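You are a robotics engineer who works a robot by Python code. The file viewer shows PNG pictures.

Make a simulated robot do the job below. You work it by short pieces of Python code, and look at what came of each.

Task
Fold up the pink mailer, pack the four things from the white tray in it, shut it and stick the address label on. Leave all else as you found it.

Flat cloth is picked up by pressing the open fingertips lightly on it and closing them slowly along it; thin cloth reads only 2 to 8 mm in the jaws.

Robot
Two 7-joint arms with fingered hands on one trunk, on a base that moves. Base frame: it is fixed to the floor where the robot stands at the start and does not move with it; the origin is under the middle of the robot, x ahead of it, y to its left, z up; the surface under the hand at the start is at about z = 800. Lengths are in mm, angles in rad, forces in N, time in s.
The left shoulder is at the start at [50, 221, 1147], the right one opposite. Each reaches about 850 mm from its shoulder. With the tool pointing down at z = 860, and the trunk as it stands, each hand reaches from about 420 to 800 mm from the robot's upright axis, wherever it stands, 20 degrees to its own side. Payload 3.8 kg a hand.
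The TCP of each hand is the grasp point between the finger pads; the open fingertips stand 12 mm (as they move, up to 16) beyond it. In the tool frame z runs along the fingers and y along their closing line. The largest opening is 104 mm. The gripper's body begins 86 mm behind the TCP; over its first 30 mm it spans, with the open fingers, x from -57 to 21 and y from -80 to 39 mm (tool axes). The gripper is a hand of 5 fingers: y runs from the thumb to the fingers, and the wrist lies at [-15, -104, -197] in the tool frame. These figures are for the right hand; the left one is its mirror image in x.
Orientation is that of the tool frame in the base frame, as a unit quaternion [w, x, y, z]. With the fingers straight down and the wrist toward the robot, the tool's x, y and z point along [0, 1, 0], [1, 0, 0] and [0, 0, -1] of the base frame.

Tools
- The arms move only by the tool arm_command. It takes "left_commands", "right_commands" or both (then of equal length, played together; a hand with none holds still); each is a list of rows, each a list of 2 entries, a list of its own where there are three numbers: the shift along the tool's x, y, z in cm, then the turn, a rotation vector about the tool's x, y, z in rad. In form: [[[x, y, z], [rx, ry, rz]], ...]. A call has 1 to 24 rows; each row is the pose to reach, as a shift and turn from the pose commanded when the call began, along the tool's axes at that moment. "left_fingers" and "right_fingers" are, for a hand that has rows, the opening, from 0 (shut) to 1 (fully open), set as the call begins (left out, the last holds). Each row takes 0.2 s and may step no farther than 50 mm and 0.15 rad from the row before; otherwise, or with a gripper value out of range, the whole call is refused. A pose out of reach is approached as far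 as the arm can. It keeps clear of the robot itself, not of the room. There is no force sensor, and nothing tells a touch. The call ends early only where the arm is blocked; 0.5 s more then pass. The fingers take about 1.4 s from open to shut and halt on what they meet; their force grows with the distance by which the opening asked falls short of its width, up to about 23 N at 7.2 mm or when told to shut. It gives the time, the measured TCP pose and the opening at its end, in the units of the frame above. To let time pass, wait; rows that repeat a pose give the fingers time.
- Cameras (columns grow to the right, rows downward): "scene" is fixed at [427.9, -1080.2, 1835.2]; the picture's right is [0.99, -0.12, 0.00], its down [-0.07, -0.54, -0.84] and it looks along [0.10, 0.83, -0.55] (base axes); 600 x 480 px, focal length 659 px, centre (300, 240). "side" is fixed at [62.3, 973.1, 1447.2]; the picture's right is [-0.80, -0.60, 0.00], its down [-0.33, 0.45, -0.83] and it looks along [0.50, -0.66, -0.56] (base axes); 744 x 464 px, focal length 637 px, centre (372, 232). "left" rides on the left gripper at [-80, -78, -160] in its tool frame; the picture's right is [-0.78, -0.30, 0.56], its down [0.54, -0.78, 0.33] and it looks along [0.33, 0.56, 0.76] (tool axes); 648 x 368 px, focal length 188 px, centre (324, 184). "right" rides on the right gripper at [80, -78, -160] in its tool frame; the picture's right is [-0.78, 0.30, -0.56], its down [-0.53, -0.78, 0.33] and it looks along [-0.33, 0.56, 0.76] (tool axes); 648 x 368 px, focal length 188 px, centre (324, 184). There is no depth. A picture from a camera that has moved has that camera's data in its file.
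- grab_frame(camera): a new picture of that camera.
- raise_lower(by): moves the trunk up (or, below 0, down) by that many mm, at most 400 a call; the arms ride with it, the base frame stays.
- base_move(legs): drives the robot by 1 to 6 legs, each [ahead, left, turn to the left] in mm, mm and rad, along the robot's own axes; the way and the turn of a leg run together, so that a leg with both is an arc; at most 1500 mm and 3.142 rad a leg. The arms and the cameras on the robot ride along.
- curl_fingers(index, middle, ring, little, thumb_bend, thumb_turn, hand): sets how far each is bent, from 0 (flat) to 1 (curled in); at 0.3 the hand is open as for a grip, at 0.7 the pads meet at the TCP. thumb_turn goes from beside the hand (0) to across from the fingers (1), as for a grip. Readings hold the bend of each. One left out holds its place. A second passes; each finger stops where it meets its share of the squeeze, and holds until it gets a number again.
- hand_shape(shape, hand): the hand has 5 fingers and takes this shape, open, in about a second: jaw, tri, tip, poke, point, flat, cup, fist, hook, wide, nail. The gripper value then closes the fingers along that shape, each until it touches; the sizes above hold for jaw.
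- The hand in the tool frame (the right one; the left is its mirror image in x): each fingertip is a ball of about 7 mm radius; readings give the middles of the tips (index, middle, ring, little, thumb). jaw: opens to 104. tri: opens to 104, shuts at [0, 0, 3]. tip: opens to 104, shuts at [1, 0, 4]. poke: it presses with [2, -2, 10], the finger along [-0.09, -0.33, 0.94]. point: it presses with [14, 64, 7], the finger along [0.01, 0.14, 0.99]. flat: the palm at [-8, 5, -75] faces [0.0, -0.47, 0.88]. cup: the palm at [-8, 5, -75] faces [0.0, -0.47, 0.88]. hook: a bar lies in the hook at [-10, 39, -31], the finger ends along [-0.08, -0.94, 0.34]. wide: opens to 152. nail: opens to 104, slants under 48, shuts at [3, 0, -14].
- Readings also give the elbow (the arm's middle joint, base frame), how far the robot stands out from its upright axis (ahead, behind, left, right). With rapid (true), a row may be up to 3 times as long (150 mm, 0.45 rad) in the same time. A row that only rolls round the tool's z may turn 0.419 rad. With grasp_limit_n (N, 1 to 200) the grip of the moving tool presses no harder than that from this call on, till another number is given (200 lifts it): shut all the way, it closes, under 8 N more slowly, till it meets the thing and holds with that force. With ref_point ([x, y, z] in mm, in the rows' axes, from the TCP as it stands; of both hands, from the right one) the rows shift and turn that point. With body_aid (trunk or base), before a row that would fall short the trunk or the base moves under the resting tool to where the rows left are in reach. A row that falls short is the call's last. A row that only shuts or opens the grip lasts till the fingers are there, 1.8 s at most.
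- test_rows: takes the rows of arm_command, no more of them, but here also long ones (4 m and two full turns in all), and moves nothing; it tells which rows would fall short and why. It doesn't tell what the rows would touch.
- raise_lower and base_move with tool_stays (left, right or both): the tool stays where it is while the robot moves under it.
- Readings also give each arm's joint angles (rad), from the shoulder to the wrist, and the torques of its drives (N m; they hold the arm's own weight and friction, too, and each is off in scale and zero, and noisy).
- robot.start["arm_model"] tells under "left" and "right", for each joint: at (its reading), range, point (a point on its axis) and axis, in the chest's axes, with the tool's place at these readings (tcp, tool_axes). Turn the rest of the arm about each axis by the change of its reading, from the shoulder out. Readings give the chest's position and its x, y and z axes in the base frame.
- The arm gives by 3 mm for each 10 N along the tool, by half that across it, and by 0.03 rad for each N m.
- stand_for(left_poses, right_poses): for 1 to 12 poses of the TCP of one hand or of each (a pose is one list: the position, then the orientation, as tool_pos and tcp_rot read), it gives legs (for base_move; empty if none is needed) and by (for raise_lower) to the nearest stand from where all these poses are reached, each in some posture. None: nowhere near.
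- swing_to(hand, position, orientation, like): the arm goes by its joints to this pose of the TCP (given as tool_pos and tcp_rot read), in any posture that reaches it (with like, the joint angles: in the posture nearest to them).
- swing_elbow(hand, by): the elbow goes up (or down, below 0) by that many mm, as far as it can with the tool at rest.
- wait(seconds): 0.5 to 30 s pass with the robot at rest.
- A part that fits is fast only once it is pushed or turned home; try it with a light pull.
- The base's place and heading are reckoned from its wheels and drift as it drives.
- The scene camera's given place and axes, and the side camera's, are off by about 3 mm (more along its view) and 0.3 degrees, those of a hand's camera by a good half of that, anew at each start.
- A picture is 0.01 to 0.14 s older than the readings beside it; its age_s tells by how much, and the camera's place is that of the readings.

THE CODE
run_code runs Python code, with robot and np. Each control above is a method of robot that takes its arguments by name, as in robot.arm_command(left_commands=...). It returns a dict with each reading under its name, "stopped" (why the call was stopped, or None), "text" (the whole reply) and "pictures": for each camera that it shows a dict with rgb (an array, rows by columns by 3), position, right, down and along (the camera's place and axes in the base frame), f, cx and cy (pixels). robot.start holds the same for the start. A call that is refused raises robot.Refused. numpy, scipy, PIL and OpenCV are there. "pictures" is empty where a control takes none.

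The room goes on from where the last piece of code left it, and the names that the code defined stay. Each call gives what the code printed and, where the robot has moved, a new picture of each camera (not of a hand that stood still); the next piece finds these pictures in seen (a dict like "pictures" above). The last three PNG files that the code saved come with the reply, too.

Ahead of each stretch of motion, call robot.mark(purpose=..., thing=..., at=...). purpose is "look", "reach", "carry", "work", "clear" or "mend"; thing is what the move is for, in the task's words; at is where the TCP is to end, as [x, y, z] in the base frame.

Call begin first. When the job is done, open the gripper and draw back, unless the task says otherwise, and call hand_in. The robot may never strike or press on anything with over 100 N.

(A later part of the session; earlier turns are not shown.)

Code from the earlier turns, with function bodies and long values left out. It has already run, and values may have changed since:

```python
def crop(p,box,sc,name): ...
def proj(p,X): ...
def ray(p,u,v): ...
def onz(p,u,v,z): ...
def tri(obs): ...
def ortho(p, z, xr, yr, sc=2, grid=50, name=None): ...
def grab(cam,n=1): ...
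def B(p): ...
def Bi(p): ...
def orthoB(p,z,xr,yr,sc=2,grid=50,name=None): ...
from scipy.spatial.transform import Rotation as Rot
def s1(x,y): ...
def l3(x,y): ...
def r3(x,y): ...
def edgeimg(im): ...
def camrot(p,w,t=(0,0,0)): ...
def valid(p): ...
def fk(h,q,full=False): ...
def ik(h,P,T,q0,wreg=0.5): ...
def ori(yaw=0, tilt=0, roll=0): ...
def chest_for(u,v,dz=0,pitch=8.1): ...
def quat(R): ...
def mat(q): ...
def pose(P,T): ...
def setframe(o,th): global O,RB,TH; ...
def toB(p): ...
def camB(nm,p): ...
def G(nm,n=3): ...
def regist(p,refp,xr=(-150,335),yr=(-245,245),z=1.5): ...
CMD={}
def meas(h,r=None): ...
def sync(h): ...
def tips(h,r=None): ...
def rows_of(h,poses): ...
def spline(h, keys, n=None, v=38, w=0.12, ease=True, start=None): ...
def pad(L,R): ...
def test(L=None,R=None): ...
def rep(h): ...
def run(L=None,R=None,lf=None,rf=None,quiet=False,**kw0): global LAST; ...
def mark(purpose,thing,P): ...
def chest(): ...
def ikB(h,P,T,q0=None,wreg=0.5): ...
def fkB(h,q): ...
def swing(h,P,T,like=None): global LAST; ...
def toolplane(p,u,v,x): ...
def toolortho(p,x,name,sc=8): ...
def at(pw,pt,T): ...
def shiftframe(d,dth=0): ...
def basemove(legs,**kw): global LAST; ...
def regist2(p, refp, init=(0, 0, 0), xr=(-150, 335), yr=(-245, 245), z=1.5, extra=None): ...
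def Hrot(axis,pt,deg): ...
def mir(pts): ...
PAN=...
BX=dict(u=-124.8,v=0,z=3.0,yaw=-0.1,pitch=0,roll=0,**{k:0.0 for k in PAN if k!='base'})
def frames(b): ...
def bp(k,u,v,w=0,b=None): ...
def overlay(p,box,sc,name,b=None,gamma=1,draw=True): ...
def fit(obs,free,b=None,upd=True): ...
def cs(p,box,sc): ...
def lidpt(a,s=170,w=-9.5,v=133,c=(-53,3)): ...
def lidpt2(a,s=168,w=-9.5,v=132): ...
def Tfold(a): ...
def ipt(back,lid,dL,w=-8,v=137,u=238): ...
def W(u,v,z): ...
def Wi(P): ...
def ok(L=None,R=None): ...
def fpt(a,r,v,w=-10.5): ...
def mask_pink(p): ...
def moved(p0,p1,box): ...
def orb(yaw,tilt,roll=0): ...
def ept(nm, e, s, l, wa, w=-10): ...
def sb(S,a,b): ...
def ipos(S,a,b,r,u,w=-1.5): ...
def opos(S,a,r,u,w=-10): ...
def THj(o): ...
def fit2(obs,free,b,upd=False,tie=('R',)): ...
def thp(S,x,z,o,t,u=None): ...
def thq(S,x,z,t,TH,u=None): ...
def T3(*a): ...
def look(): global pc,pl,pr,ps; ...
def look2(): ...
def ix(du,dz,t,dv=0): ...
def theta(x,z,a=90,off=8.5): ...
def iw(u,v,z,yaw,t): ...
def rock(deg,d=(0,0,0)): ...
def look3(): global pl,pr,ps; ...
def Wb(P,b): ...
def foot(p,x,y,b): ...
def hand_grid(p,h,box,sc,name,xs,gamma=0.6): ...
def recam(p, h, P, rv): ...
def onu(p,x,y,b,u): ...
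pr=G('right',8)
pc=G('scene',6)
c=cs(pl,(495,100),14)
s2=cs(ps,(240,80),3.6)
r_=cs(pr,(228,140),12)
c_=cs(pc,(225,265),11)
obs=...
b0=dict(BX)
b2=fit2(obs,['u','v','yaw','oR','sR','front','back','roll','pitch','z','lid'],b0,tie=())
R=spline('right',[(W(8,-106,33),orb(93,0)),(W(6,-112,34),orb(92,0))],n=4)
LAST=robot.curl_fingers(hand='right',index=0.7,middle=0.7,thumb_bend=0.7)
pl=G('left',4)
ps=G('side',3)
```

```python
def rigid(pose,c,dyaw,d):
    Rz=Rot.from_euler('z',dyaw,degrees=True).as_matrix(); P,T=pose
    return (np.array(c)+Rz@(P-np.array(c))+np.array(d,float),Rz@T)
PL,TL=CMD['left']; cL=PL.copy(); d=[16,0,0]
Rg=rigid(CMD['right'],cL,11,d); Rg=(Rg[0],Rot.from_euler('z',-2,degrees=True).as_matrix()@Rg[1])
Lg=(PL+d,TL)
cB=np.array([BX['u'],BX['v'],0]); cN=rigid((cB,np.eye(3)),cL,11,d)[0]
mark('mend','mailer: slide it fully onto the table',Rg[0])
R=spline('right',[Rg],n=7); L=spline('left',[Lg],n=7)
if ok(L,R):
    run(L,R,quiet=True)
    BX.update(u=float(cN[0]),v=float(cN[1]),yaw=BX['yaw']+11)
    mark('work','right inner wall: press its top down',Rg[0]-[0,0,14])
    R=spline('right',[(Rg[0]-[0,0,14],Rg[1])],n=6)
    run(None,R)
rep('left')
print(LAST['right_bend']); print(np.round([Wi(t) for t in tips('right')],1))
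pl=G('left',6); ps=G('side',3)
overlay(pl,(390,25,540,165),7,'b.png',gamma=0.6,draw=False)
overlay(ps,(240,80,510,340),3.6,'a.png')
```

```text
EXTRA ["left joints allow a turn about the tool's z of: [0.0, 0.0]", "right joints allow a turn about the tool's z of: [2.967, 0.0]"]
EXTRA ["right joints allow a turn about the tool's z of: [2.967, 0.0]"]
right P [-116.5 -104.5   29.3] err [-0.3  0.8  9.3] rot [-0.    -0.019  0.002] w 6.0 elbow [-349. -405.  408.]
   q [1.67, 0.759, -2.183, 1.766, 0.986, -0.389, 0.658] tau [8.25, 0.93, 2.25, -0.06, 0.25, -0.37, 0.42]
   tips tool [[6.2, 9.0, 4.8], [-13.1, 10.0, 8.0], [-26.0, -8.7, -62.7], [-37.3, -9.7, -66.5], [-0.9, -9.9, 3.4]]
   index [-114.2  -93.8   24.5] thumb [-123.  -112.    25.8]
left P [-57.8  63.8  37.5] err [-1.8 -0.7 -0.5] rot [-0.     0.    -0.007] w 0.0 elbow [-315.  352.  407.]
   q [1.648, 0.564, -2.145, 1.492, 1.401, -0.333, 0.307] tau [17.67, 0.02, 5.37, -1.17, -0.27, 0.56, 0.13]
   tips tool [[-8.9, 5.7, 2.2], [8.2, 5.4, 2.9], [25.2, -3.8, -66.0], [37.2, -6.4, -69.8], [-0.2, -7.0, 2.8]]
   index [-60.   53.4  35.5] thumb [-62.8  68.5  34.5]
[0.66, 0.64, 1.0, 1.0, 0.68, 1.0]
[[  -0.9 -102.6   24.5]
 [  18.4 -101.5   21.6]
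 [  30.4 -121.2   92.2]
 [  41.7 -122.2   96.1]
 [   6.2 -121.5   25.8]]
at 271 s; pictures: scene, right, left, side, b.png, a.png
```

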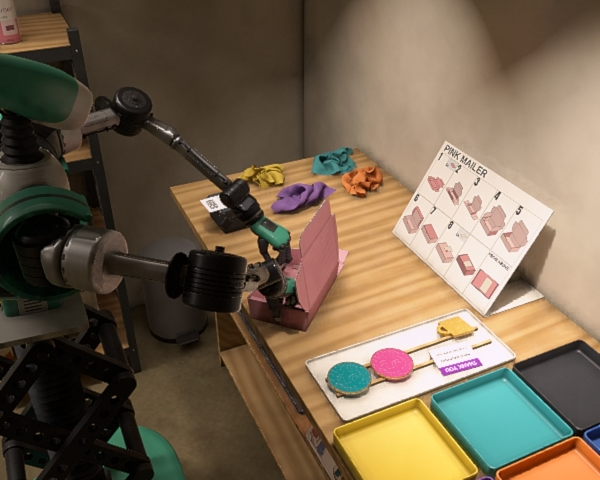

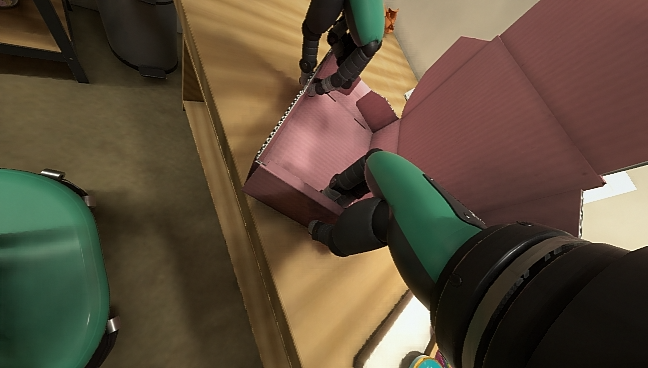

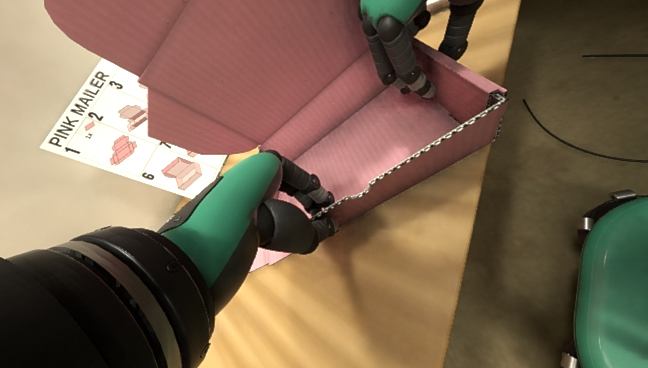

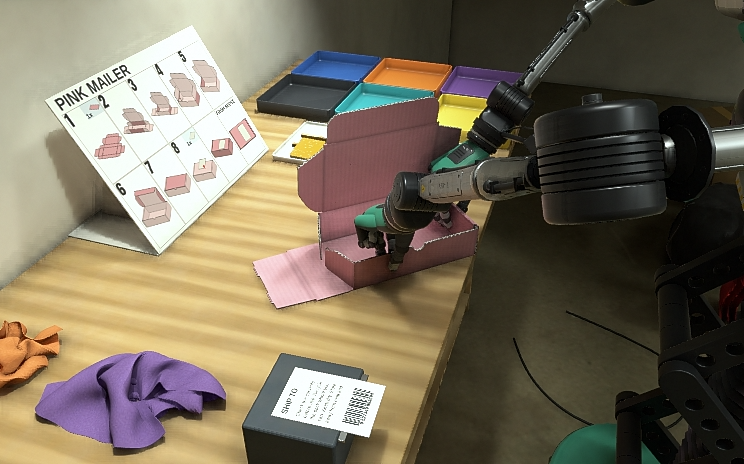

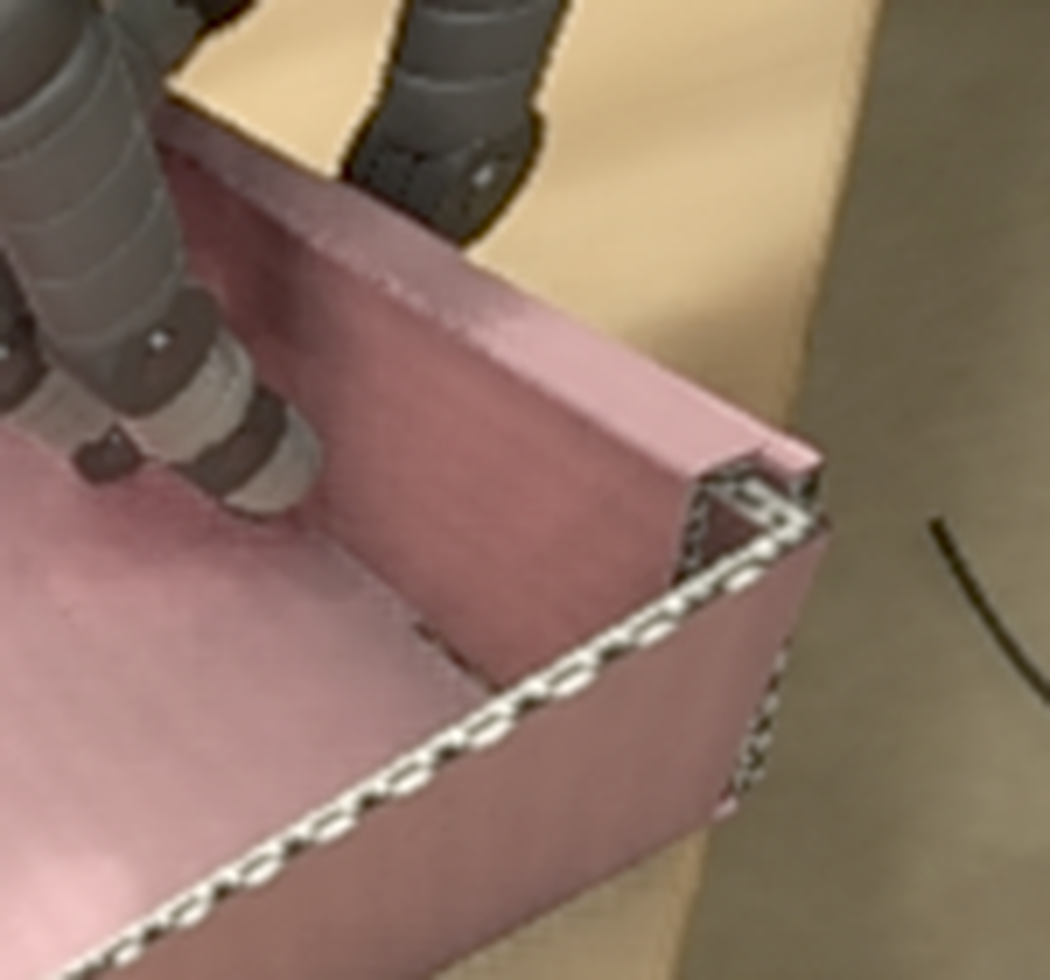

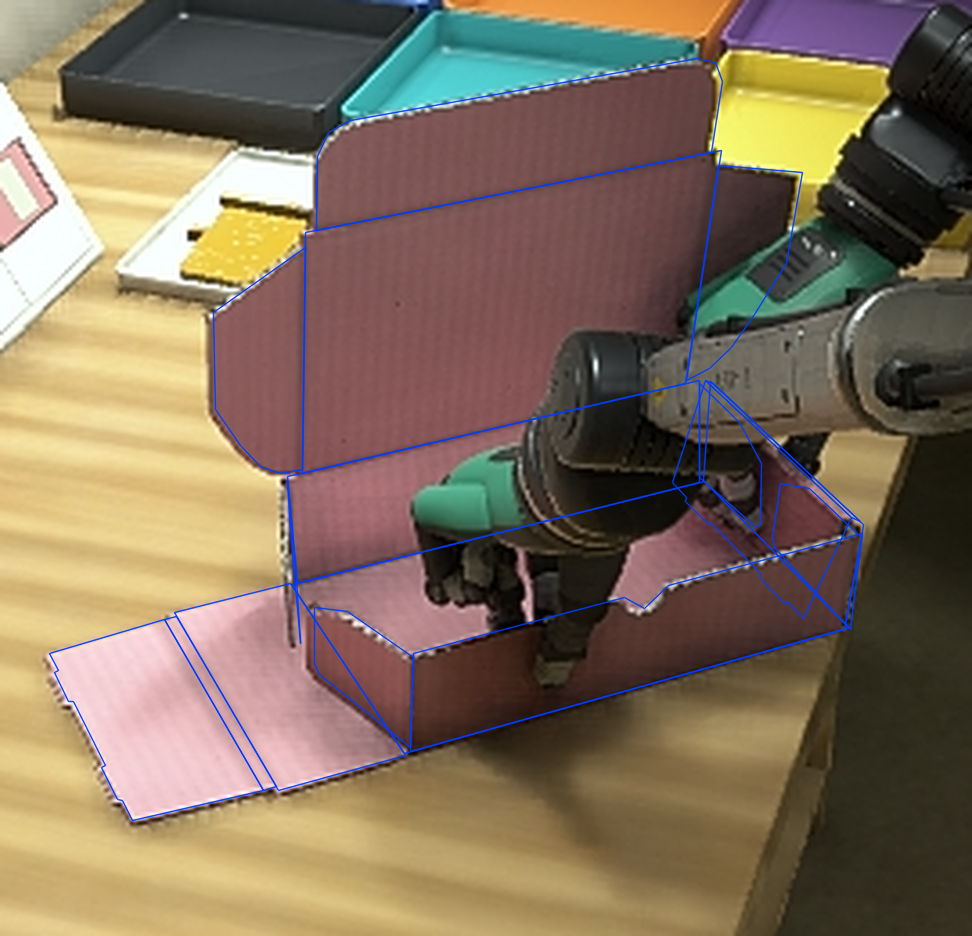

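```python
for nm,(x,y),u in [('strip in top',(690,478),-70),('strip out top',(765,450),-70),('outer top out',(822,462),-73),('front corner',(800,522),-77)]:
    print(nm,onu(pl,390+x/7,25+y/7,BX,u))
P,T=CMD['right']
R=spline('right',[(P-[0,0,10],T)],n=5)
run(None,R)
print(LAST['right_bend']); print(np.round([Wi(t) for t in tips('right')],1))
pl=G('left',6); ps=G('side',3)
overlay(pl,(390,25,540,165),7,'b.png',gamma=0.6,draw=False)
overlay(pl,(470,70,530,130),16,'a.png',gamma=0.6,draw=False)
```

```text
strip in top [ -70.  -105.1   67.7]
strip out top [ -70.  -111.6   65. ]
outer top out [ -73.  -114.4   62.9]
front corner [ -77.  -109.8   62.5]
EXTRA ["right joints allow a turn about the tool's z of: [2.967, 0.0]"]
right P [-116.  -103.2   27. ] err [ 0.2  2.1 17. ] rot [-0.006 -0.029  0.004] w 5.9 elbow [-345. -403.  407.]
   q [1.653, 0.754, -2.173, 1.754, 0.967, -0.389, 0.663] tau [1.27, 0.0, -4.87, 0.26, 0.64, -1.08, 0.51]
   tips tool [[5.3, 8.5, 3.7], [-13.8, 8.1, 8.0], [-25.7, -8.8, -65.0], [-37.3, -9.7, -66.5], [-0.5, -11.3, 3.7]]
   index [-113.4  -93.6   23.3] thumb [-123.7 -111.4   23.1]
[0.68, 0.65, 1.0, 1.0, 0.69, 1.0]
[[  -0.6 -101.8   23.3]
 [  18.6 -102.1   19.5]
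 [  28.8 -120.2   92.5]
 [  40.3 -121.    94.2]
 [   5.3 -121.6   23.1]]
at 272 s; pictures: scene, side, b.png, a.png
```

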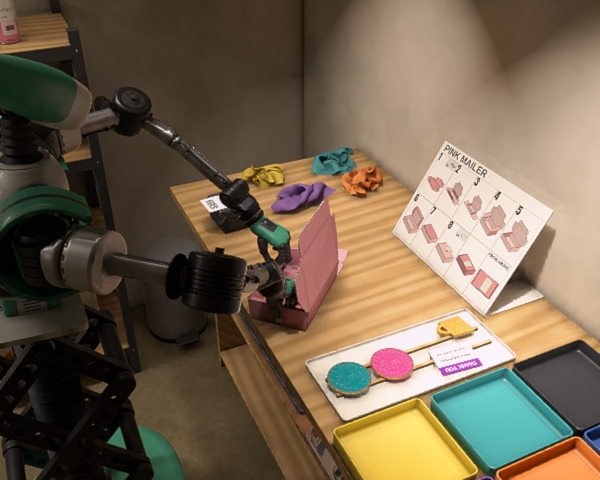

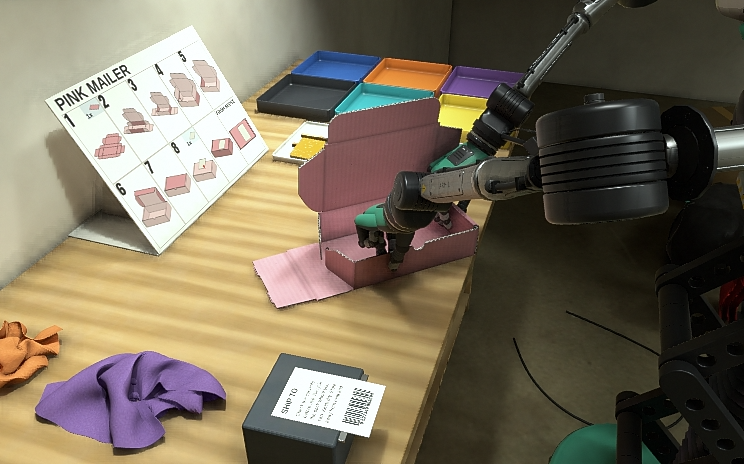

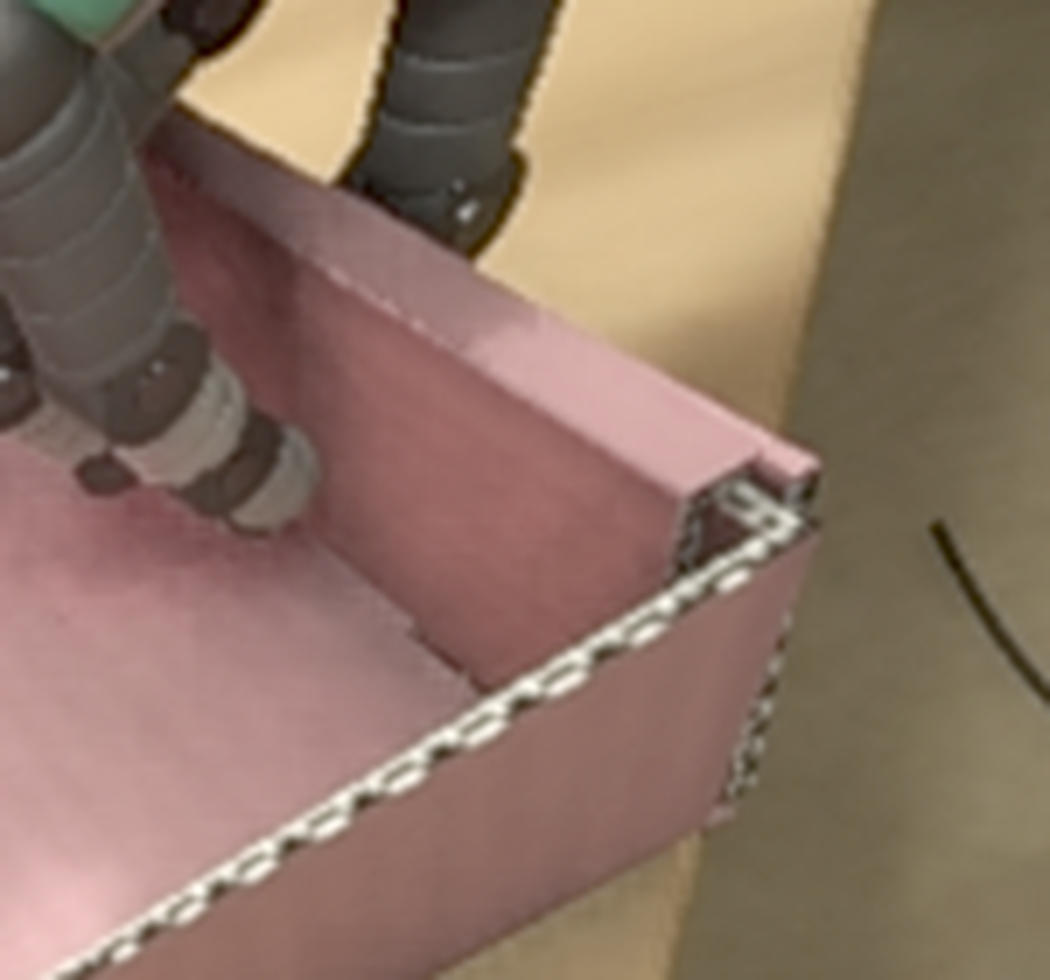

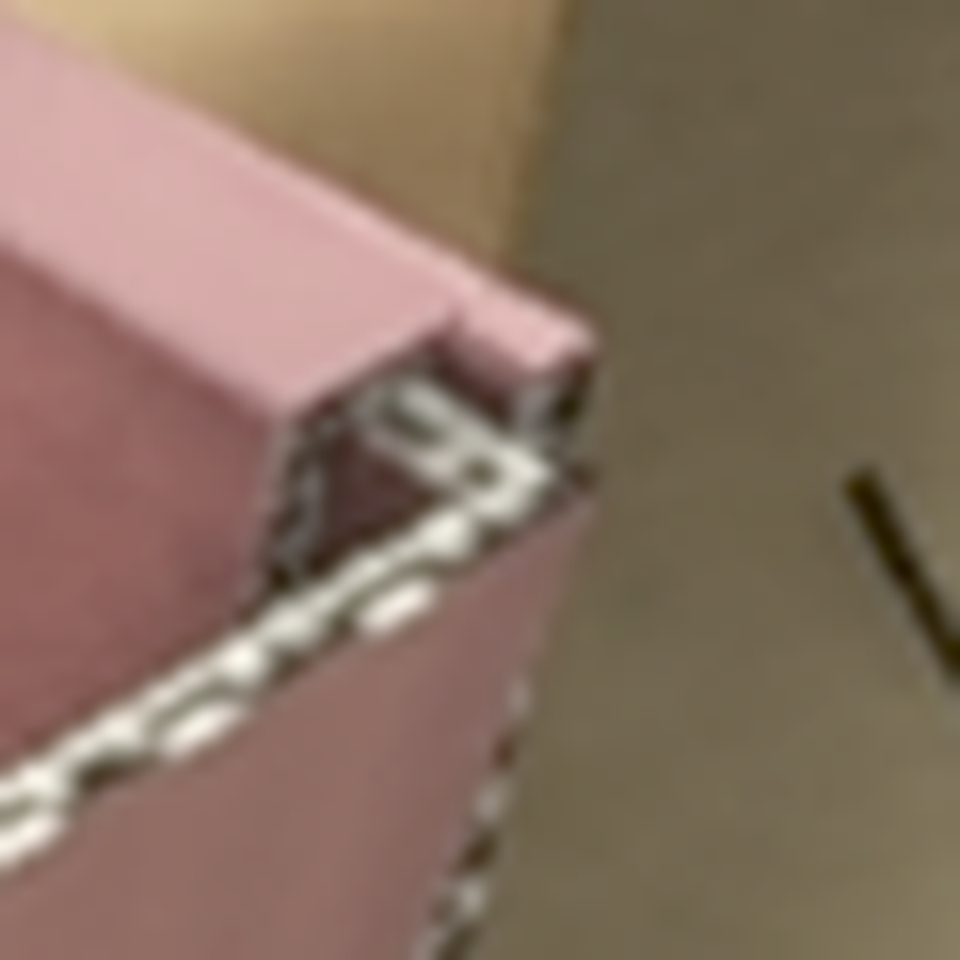

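```python
P,T=CMD['right']
mark('clear','right inner wall: ease off and let go',P+[0,0,17])
R=spline('right',[(P+[0,0,16],T)],n=5)
run(None,R,quiet=True)
pl0=G('left',4); overlay(pl0,(390,25,540,165),7,'a.png',gamma=0.6,draw=False)
LAST=robot.curl_fingers(hand='right',index=0.52,middle=0.52,thumb_bend=0.55)
rep('right')
print(LAST['right_bend']); print(np.round([Wi(t) for t in tips('right')],1))
pl=G('left',6); ps=G('side',3)
overlay(pl,(390,25,540,165),7,'b.png',gamma=0.6,draw=False)
```

```text
EXTRA ["right joints allow a turn about the tool's z of: [2.967, 0.0]"]
right P [-117.2 -105.8   31.5] err [-1.  -0.4  5.5] rot [-0.001 -0.009  0.002] w 41.6 elbow [-348. -409.  411.]
   q [1.676, 0.763, -2.187, 1.772, 1.014, -0.391, 0.639] tau [12.54, 0.79, 6.98, 0.27, 0.03, 0.17, 0.32]
   tips tool [[5.9, 28.2, 5.3], [-14.1, 26.6, 7.8], [-25.2, -9.7, -60.7], [-37.3, -9.7, -66.5], [-2.5, -27.3, 2.5]]
   index [-100.8  -82.1   26.3] thumb [-135.2 -126.4   28.9]
[0.52, 0.52, 0.99, 1.0, 0.57, 1.0]
[[  -0.3  -84.8   26.3]
 [  19.7  -86.3   24. ]
 [  30.4 -123.    92.3]
 [  42.5 -123.    98.2]
 [   8.2 -140.3   28.9]]
at 275 s; pictures: scene, right, side, a.png, b.png
```

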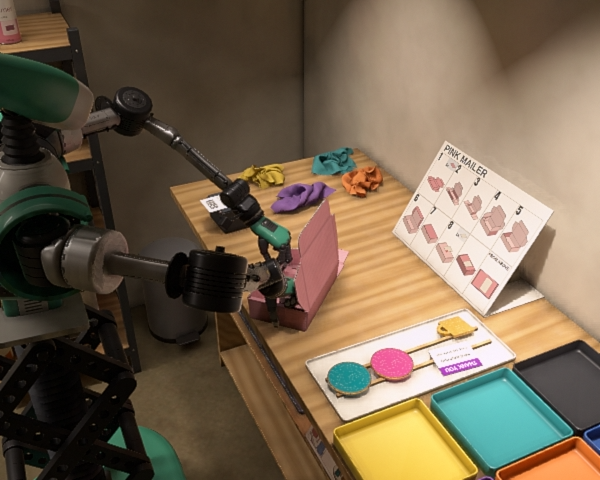

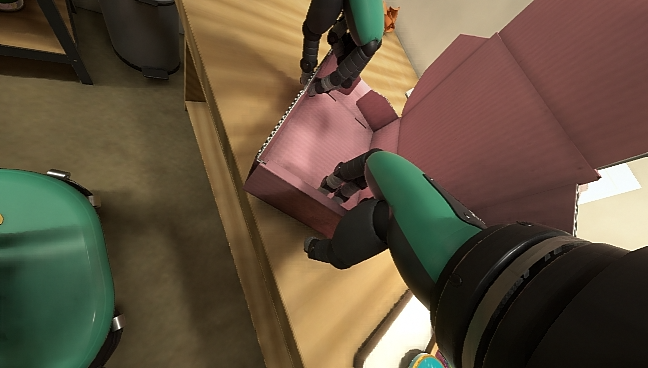

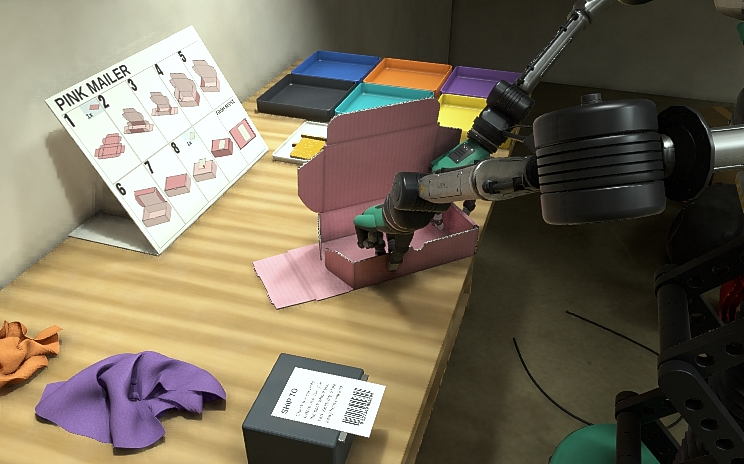

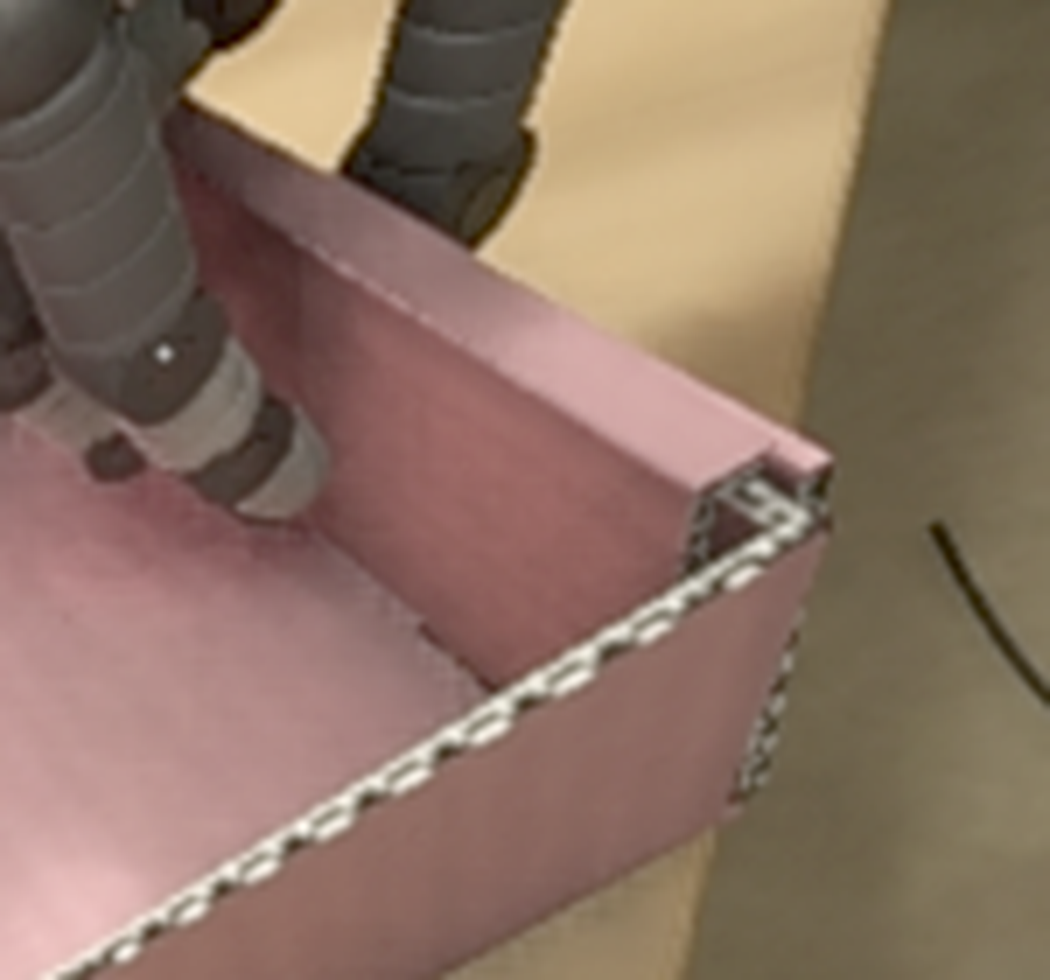

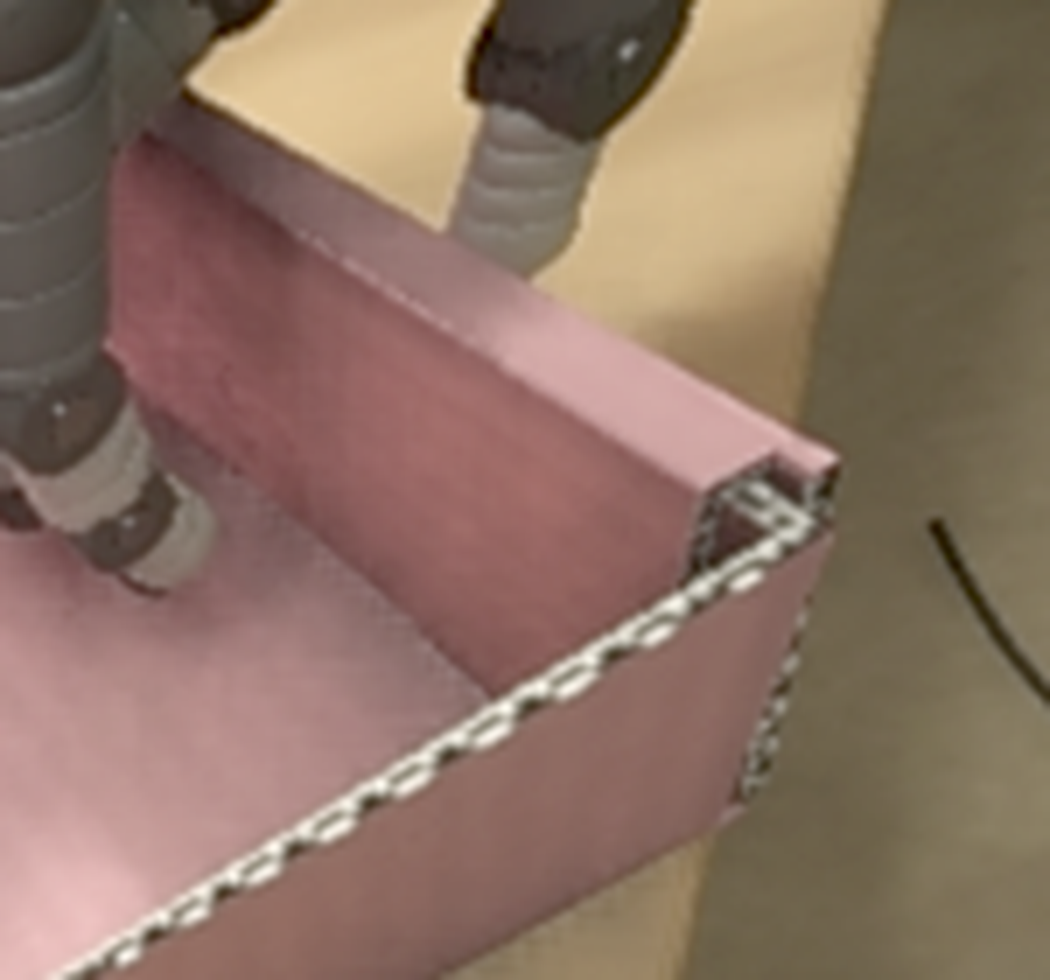

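```python
P,T=CMD['right']
R=spline('right',[(P+[0,0,16],T)],n=4)
run(None,R)
pl=G('left',6); ps=G('side',3)
overlay(pl,(390,25,540,165),7,'b.png',gamma=0.6,draw=False)
overlay(ps,(220,80,500,340),3.6,'a.png')
```

```text
EXTRA ["right joints allow a turn about the tool's z of: [2.793, 0.0]"]
right P [-118.3 -106.6   44.5] err [-2.1 -1.2  2.5] rot [ 0.003  0.001 -0.   ] w 43.2 elbow [-351. -411.  420.]
   q [1.716, 0.775, -2.194, 1.794, 1.072, -0.403, 0.604] tau [16.57, 0.05, 9.81, 0.23, 0.01, 0.69, 0.16]
   tips tool [[7.6, 29.7, 4.5], [-11.1, 30.2, 3.5], [-24.7, -10.1, -62.6], [-37.3, -9.7, -66.5], [-2.3, -27.1, 2.7]]
   index [-102.   -80.6   40.1] thumb [-136.4 -126.9   41.8]
at 276 s; pictures: scene, right, side, b.png, a.png
```

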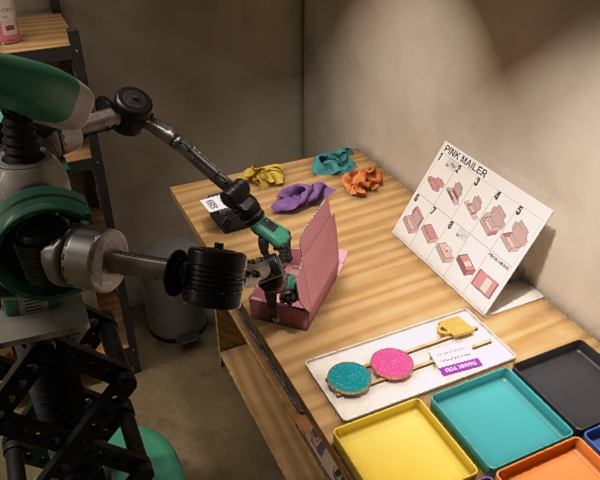

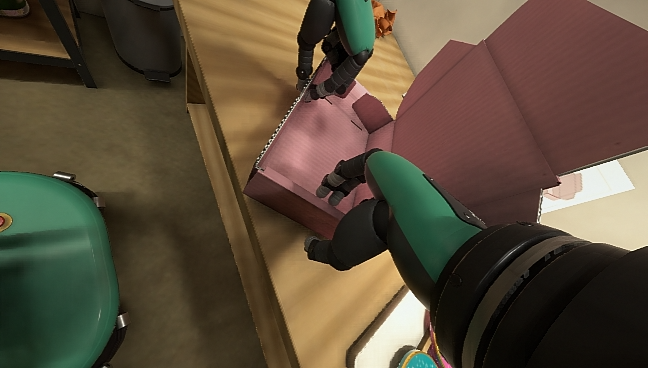

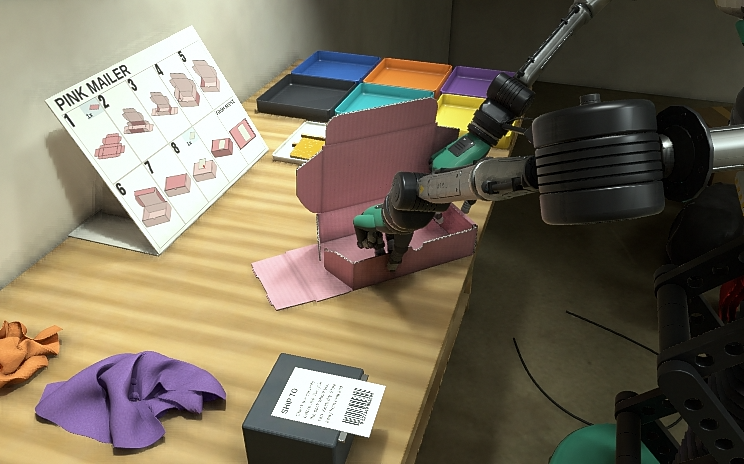

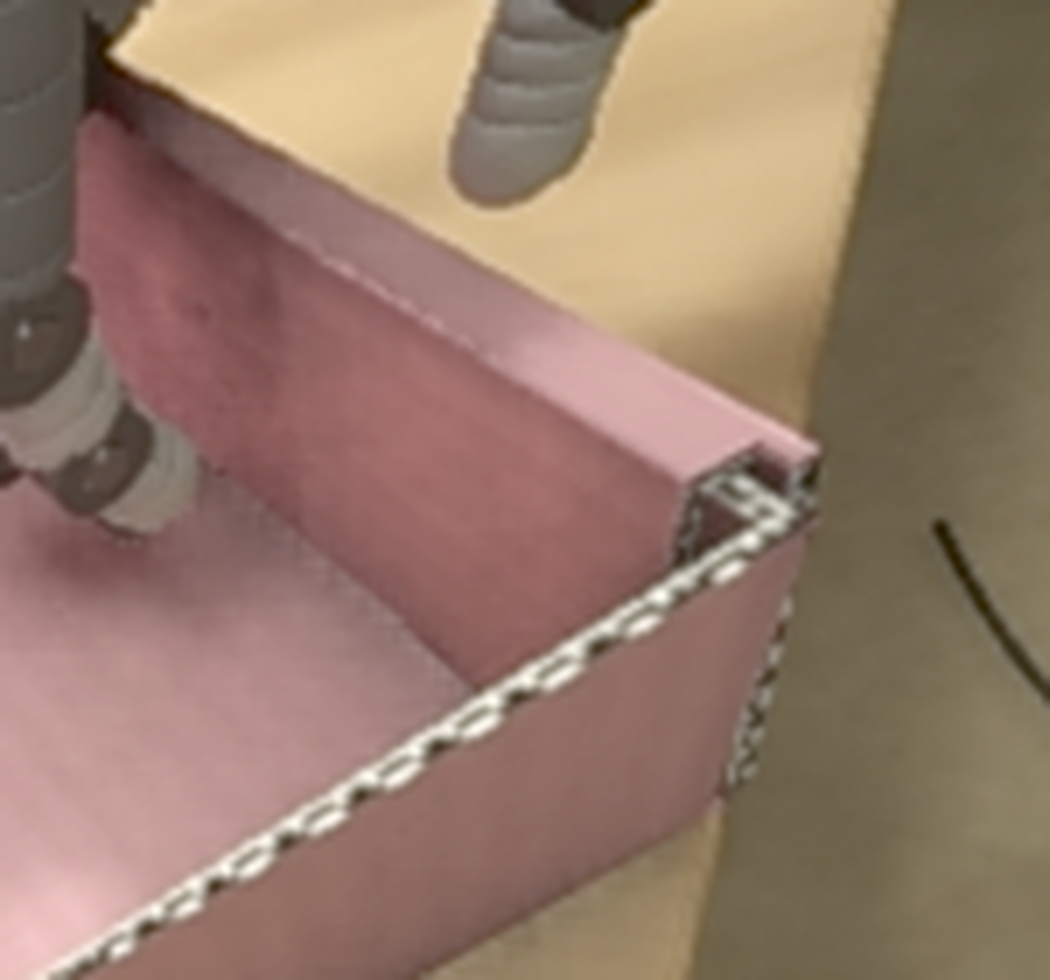

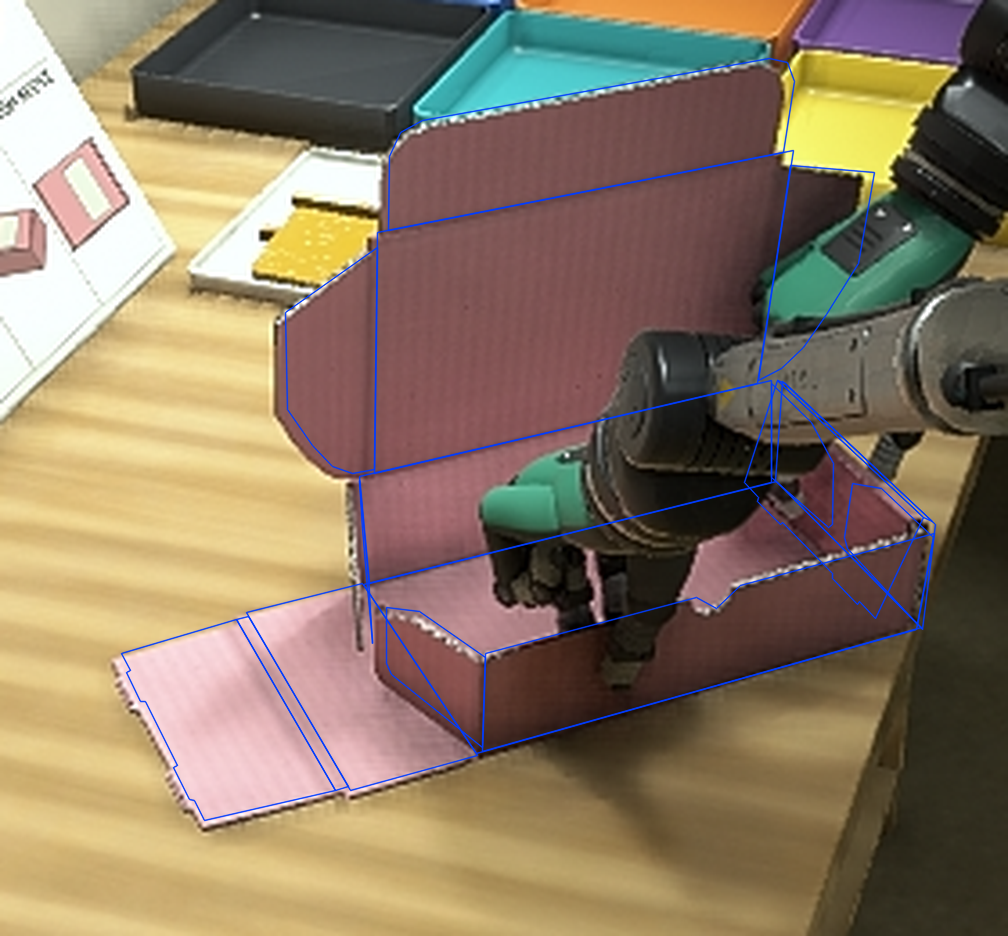

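```python
print(robot.start['arm_model']['left'])
s2=cs(ps,(220,80),3.6); c=cs(pl,(390,25),7)
obs=[s2(483,657,'front',-131,113),s2(482,753,'front',-72,113),s2(203,827,'iL',-66,240),s2(113,660,'iL',66,240),s2(349,796,'oL',-73,176),s2(243,615,'oL',73,176),s2(353,478,'back',131,113),s2(735,587,'front',-131,-11),s2(378,233,'lid',270,105),s2(782,155,'lid',270,-105),s2(277,320,'dL',PAN['dL'][3][2][0],PAN['dL'][3][2][1]),
 c(808,468,'oR',-73,-176),c(785,515,'front',-131,-113),c(732,795,'oR',-73,-116)]
print(PAN['dL'],PAN['eFL'],PAN['eBL'],PAN['tuck'],PAN['lid'])
BX.update(sR=90,iR=90,oR=90)
b2=fit2(obs[:10]+obs[11:],['u','v','yaw','front','back','lid'],BX,upd=True)
```

```text
{'at': [0.10437, 1.0732, 0.84963, 2.08637, 1.28229, -1.83975, 0.12619], 'range': [[-1.15192, 2.96706], [-0.40143, 2.56563], [-2.56563, 2.56563], [0.03491, 2.51327], [-2.86234, 2.86234], [-2.00713, 2.00713], [-3.00197, 3.00197]], 'point': [[39.7, 151.9, 0.2], [39.7, 220.9, 0.3], [44.1, 297.9, -41.3], [71.6, 488.2, -116.9], [132.6, 503.3, -27.7], [241.1, 476.2, 165.2], [280.1, 476.1, 126.4]], 'axis': [[0.0, -1.0, -0.0001], [0.9945, 0.0, 0.1045], [-0.0499, -0.8788, 0.4746], [0.8076, -0.315, -0.4985], [-0.4866, 0.1215, -0.8651], [-0.0896, -0.992, -0.0889], [-0.7084, 0.0007, 0.7058]], 'slides': [False, False, False, False, False, False, False], 'tcp': [372.3, 461.0, -15.3], 'tool_axes': [[0.0008, 1.0, -0.0003], [0.99, -0.0007, 0.1411], [0.1411, -0.0004, -0.99]]}
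('lid', (1, 0, 0), (0, 105, 0), [(133, 105), (137, 118), (147, 130), (165, 141), (193, 155), (247, 155), (262, 105)]) ('front', (1, 0, 0), (0, 113, 0), [(-75, 113), (-75, 176), (-79, 180), (-113, 180), (-126, 157), (-129, 113)]) ('back', (1, 0, 0), (0, 113, 0), [(75, 113), (75, 176), (79, 180), (113, 180), (126, 157), (129, 113)]) ('lid', (0, -1, 0), (270, 0, 0), [(270, -100), (270, 100), (308, 100), (319, 95), (323, 85), (323, -85), (319, -95), (308, -100)]) ('back', (0, -1, 0), (131, 0, 0), [(131, -105), (131, 105), (270, 105), (270, -105)])
{'u': -36.3, 'v': -21.9, 'yaw': -45.5, 'front': 86.0, 'back': 84.9, 'lid': 14.1} res [-0.7, -0.9, -0.9, 0.5, -0.3, -0.0, 0.2, -0.2, -0.4, -0.2, -1.3, 0.7, -0.5, 0.8, -0.5, -1.1, -1.9, 1.3, 0.7, -0.7, -0.4, -1.2, 1.5, -1.0, 0.2, 1.9]
at 276 s; pictures: none, as the robot has not moved
```

```python
def FTt(o): return np.array([0,7+52*o,4.])
def THt(o): return np.array([0,-8-52*o,2.5])
def withbox(**kw):
    class C:
        def __enter__(s): s.old=dict(BX); BX.update(kw)
        def __exit__(s,*a): BX.clear(); BX.update(s.old)
    return C()
def fq(x,z,t,o=0.5,u=-22): return at(W(u,x,z),FTt(o),orb(-90,t))
with withbox(u=-40,v=10,yaw=50):
    q=LAST['left_joint angles']
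    for x,z,t in [(270,30,60),(255,-18,78),(212,-18,78),(205,40,78),(180,80,76),(145,100,74),(104,100,68),(86,92,50),(72,75,30),(66,50,12)]:
        P,T=fq(x,z,t); r=ikB('left',P,T,q); q=r[0] if isinstance(r,tuple) else r
        print((x,z,t),np.round(P),[np.round(a,2) for a in r])
    r=ikB('right',W(-73,-50,38),orb(0,2)); print([np.round(a,2) for a in r])
```

```text
(270, 30, 60) [-276.  180.    3.] [array([ 0.93,  1.11, -2.23,  1.73,  1.24,  1.29, -0.34]), np.float64(0.0)]
(255, -18, 78) [-258.  164.  -49.] [array([ 0.65,  0.68, -2.1 ,  1.07,  1.26,  1.74, -0.16]), np.float64(0.0)]
(212, -18, 78) [-225.  136.  -49.] [array([ 0.68,  0.6 , -2.08,  1.02,  1.29,  1.68, -0.14]), np.float64(0.0)]
(205, 40, 78) [-219.  132.    9.] [array([ 0.81,  0.78, -2.09,  1.37,  1.26,  1.57, -0.26]), np.float64(0.0)]
(180, 80, 76) [-201.  116.   49.] [array([ 0.92,  0.88, -2.08,  1.57,  1.28,  1.43, -0.32]), np.float64(0.0)]
(145, 100, 74) [-175.   95.   69.] [array([ 0.99,  0.88, -2.05,  1.64,  1.34,  1.31, -0.35]), np.float64(0.0)]
(104, 100, 68) [-146.   70.   71.] [array([ 1.05,  0.85, -2.03,  1.67,  1.44,  1.13, -0.38]), np.float64(0.0)]
(86, 92, 50) [-139.   64.   69.] [array([ 1.21,  0.95, -2.03,  1.88,  1.75,  0.75, -0.6 ]), np.float64(0.0)]
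(72, 75, 30) [-133.   59.   62.] [array([ 1.59,  0.85, -2.28,  1.97,  2.43,  0.55, -0.95]), np.float64(0.0)]
(66, 50, 12) [-130.   57.   47.] [array([ 1.88,  0.58, -2.54,  1.9 ,  2.83,  0.4 , -0.94]), np.float64(9.85)]
[array([ 1.52,  0.62, -1.95,  1.43,  1.58, -0.43, -0.08]), np.float64(0.01)]
at 276 s; pictures: none, as the robot has not moved
```

```python
mark('clear','right wall of the mailer',[-170,-135,125])
LAST=robot.hand_shape(shape='tri',hand='right')
P,T=CMD['right']; PL,TL=CMD['left']
R=spline('right',[(P+[-3,-3,48],T),(np.array([-165,-135,122.]),ori(2,2))],n=14)
cB=np.array([BX['u'],BX['v'],0]); keys=[]
for f in (1/3,2/3,1):
    keys.append(rigid((PL+[0,0,1.5*f],TL),cB,46*f,np.array([-45-cB[0],0-cB[1],0])*f))
L=[CMD['left']]*4+spline('left',keys,n=12)
print(len(L),len(R),np.round(keys[-1][0]))
if ok(L,R):
    mark('carry','mailer: turn it square on the table',keys[-1][0])
    run(L,R,rf=0.45)
    BX.update(u=-45,v=0,yaw=0.5)
ps=G('side',3); pc=G('scene',3)
overlay(ps,(220,100,520,380),3.3,'a.png'); overlay(pc,(200,180,400,400),4.5,'c.png')
```

```text
16 14 [-121.   46.   40.]
EXTRA ["left joints allow a turn about the tool's z of: [0.873, -2.094]", "right joints allow a turn about the tool's z of: [1.745, -0.873]"]
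left P [-122.3   45.5   39.6] err [-1.5 -0.4  0.1] rot [-0.001 -0.005 -0.008] w 0.0 elbow [-324.  350.  358.]
   q [1.429, 0.562, -1.89, 1.841, 0.527, -1.173, 1.66] tau [14.34, -0.43, 5.21, 0.53, -1.18, -0.09, 0.25]
   tips tool [[-7.2, 5.4, 4.2], [9.5, 4.2, 3.4], [25.2, -3.8, -66.0], [37.2, -6.4, -69.8], [-0.2, -7.3, 2.0]]
   index [-116.6   38.4   35.6] thumb [-129.5   45.2   37.3]
right P [-166.8 -135.6  123.8] err [-1.8 -0.6  1.8] rot [-0.002  0.002  0.001] w 46.5 elbow [-383. -447.  424.]
   q [1.723, 0.958, -2.002, 2.244, 0.656, -1.145, 1.543] tau [13.14, -0.32, 9.64, 0.93, -0.46, 0.21, 0.12]
   tips tool [[9.8, 30.2, 4.1], [-9.3, 31.1, 2.8], [-25.1, -7.6, -55.7], [-36.8, -8.0, -60.6], [0.0, -30.7, 3.0]]
   index [-136.8 -124.7  120.7] thumb [-197.3 -136.7  119.8]
at 281 s; pictures: scene, right, left, side, a.png, c.png
```

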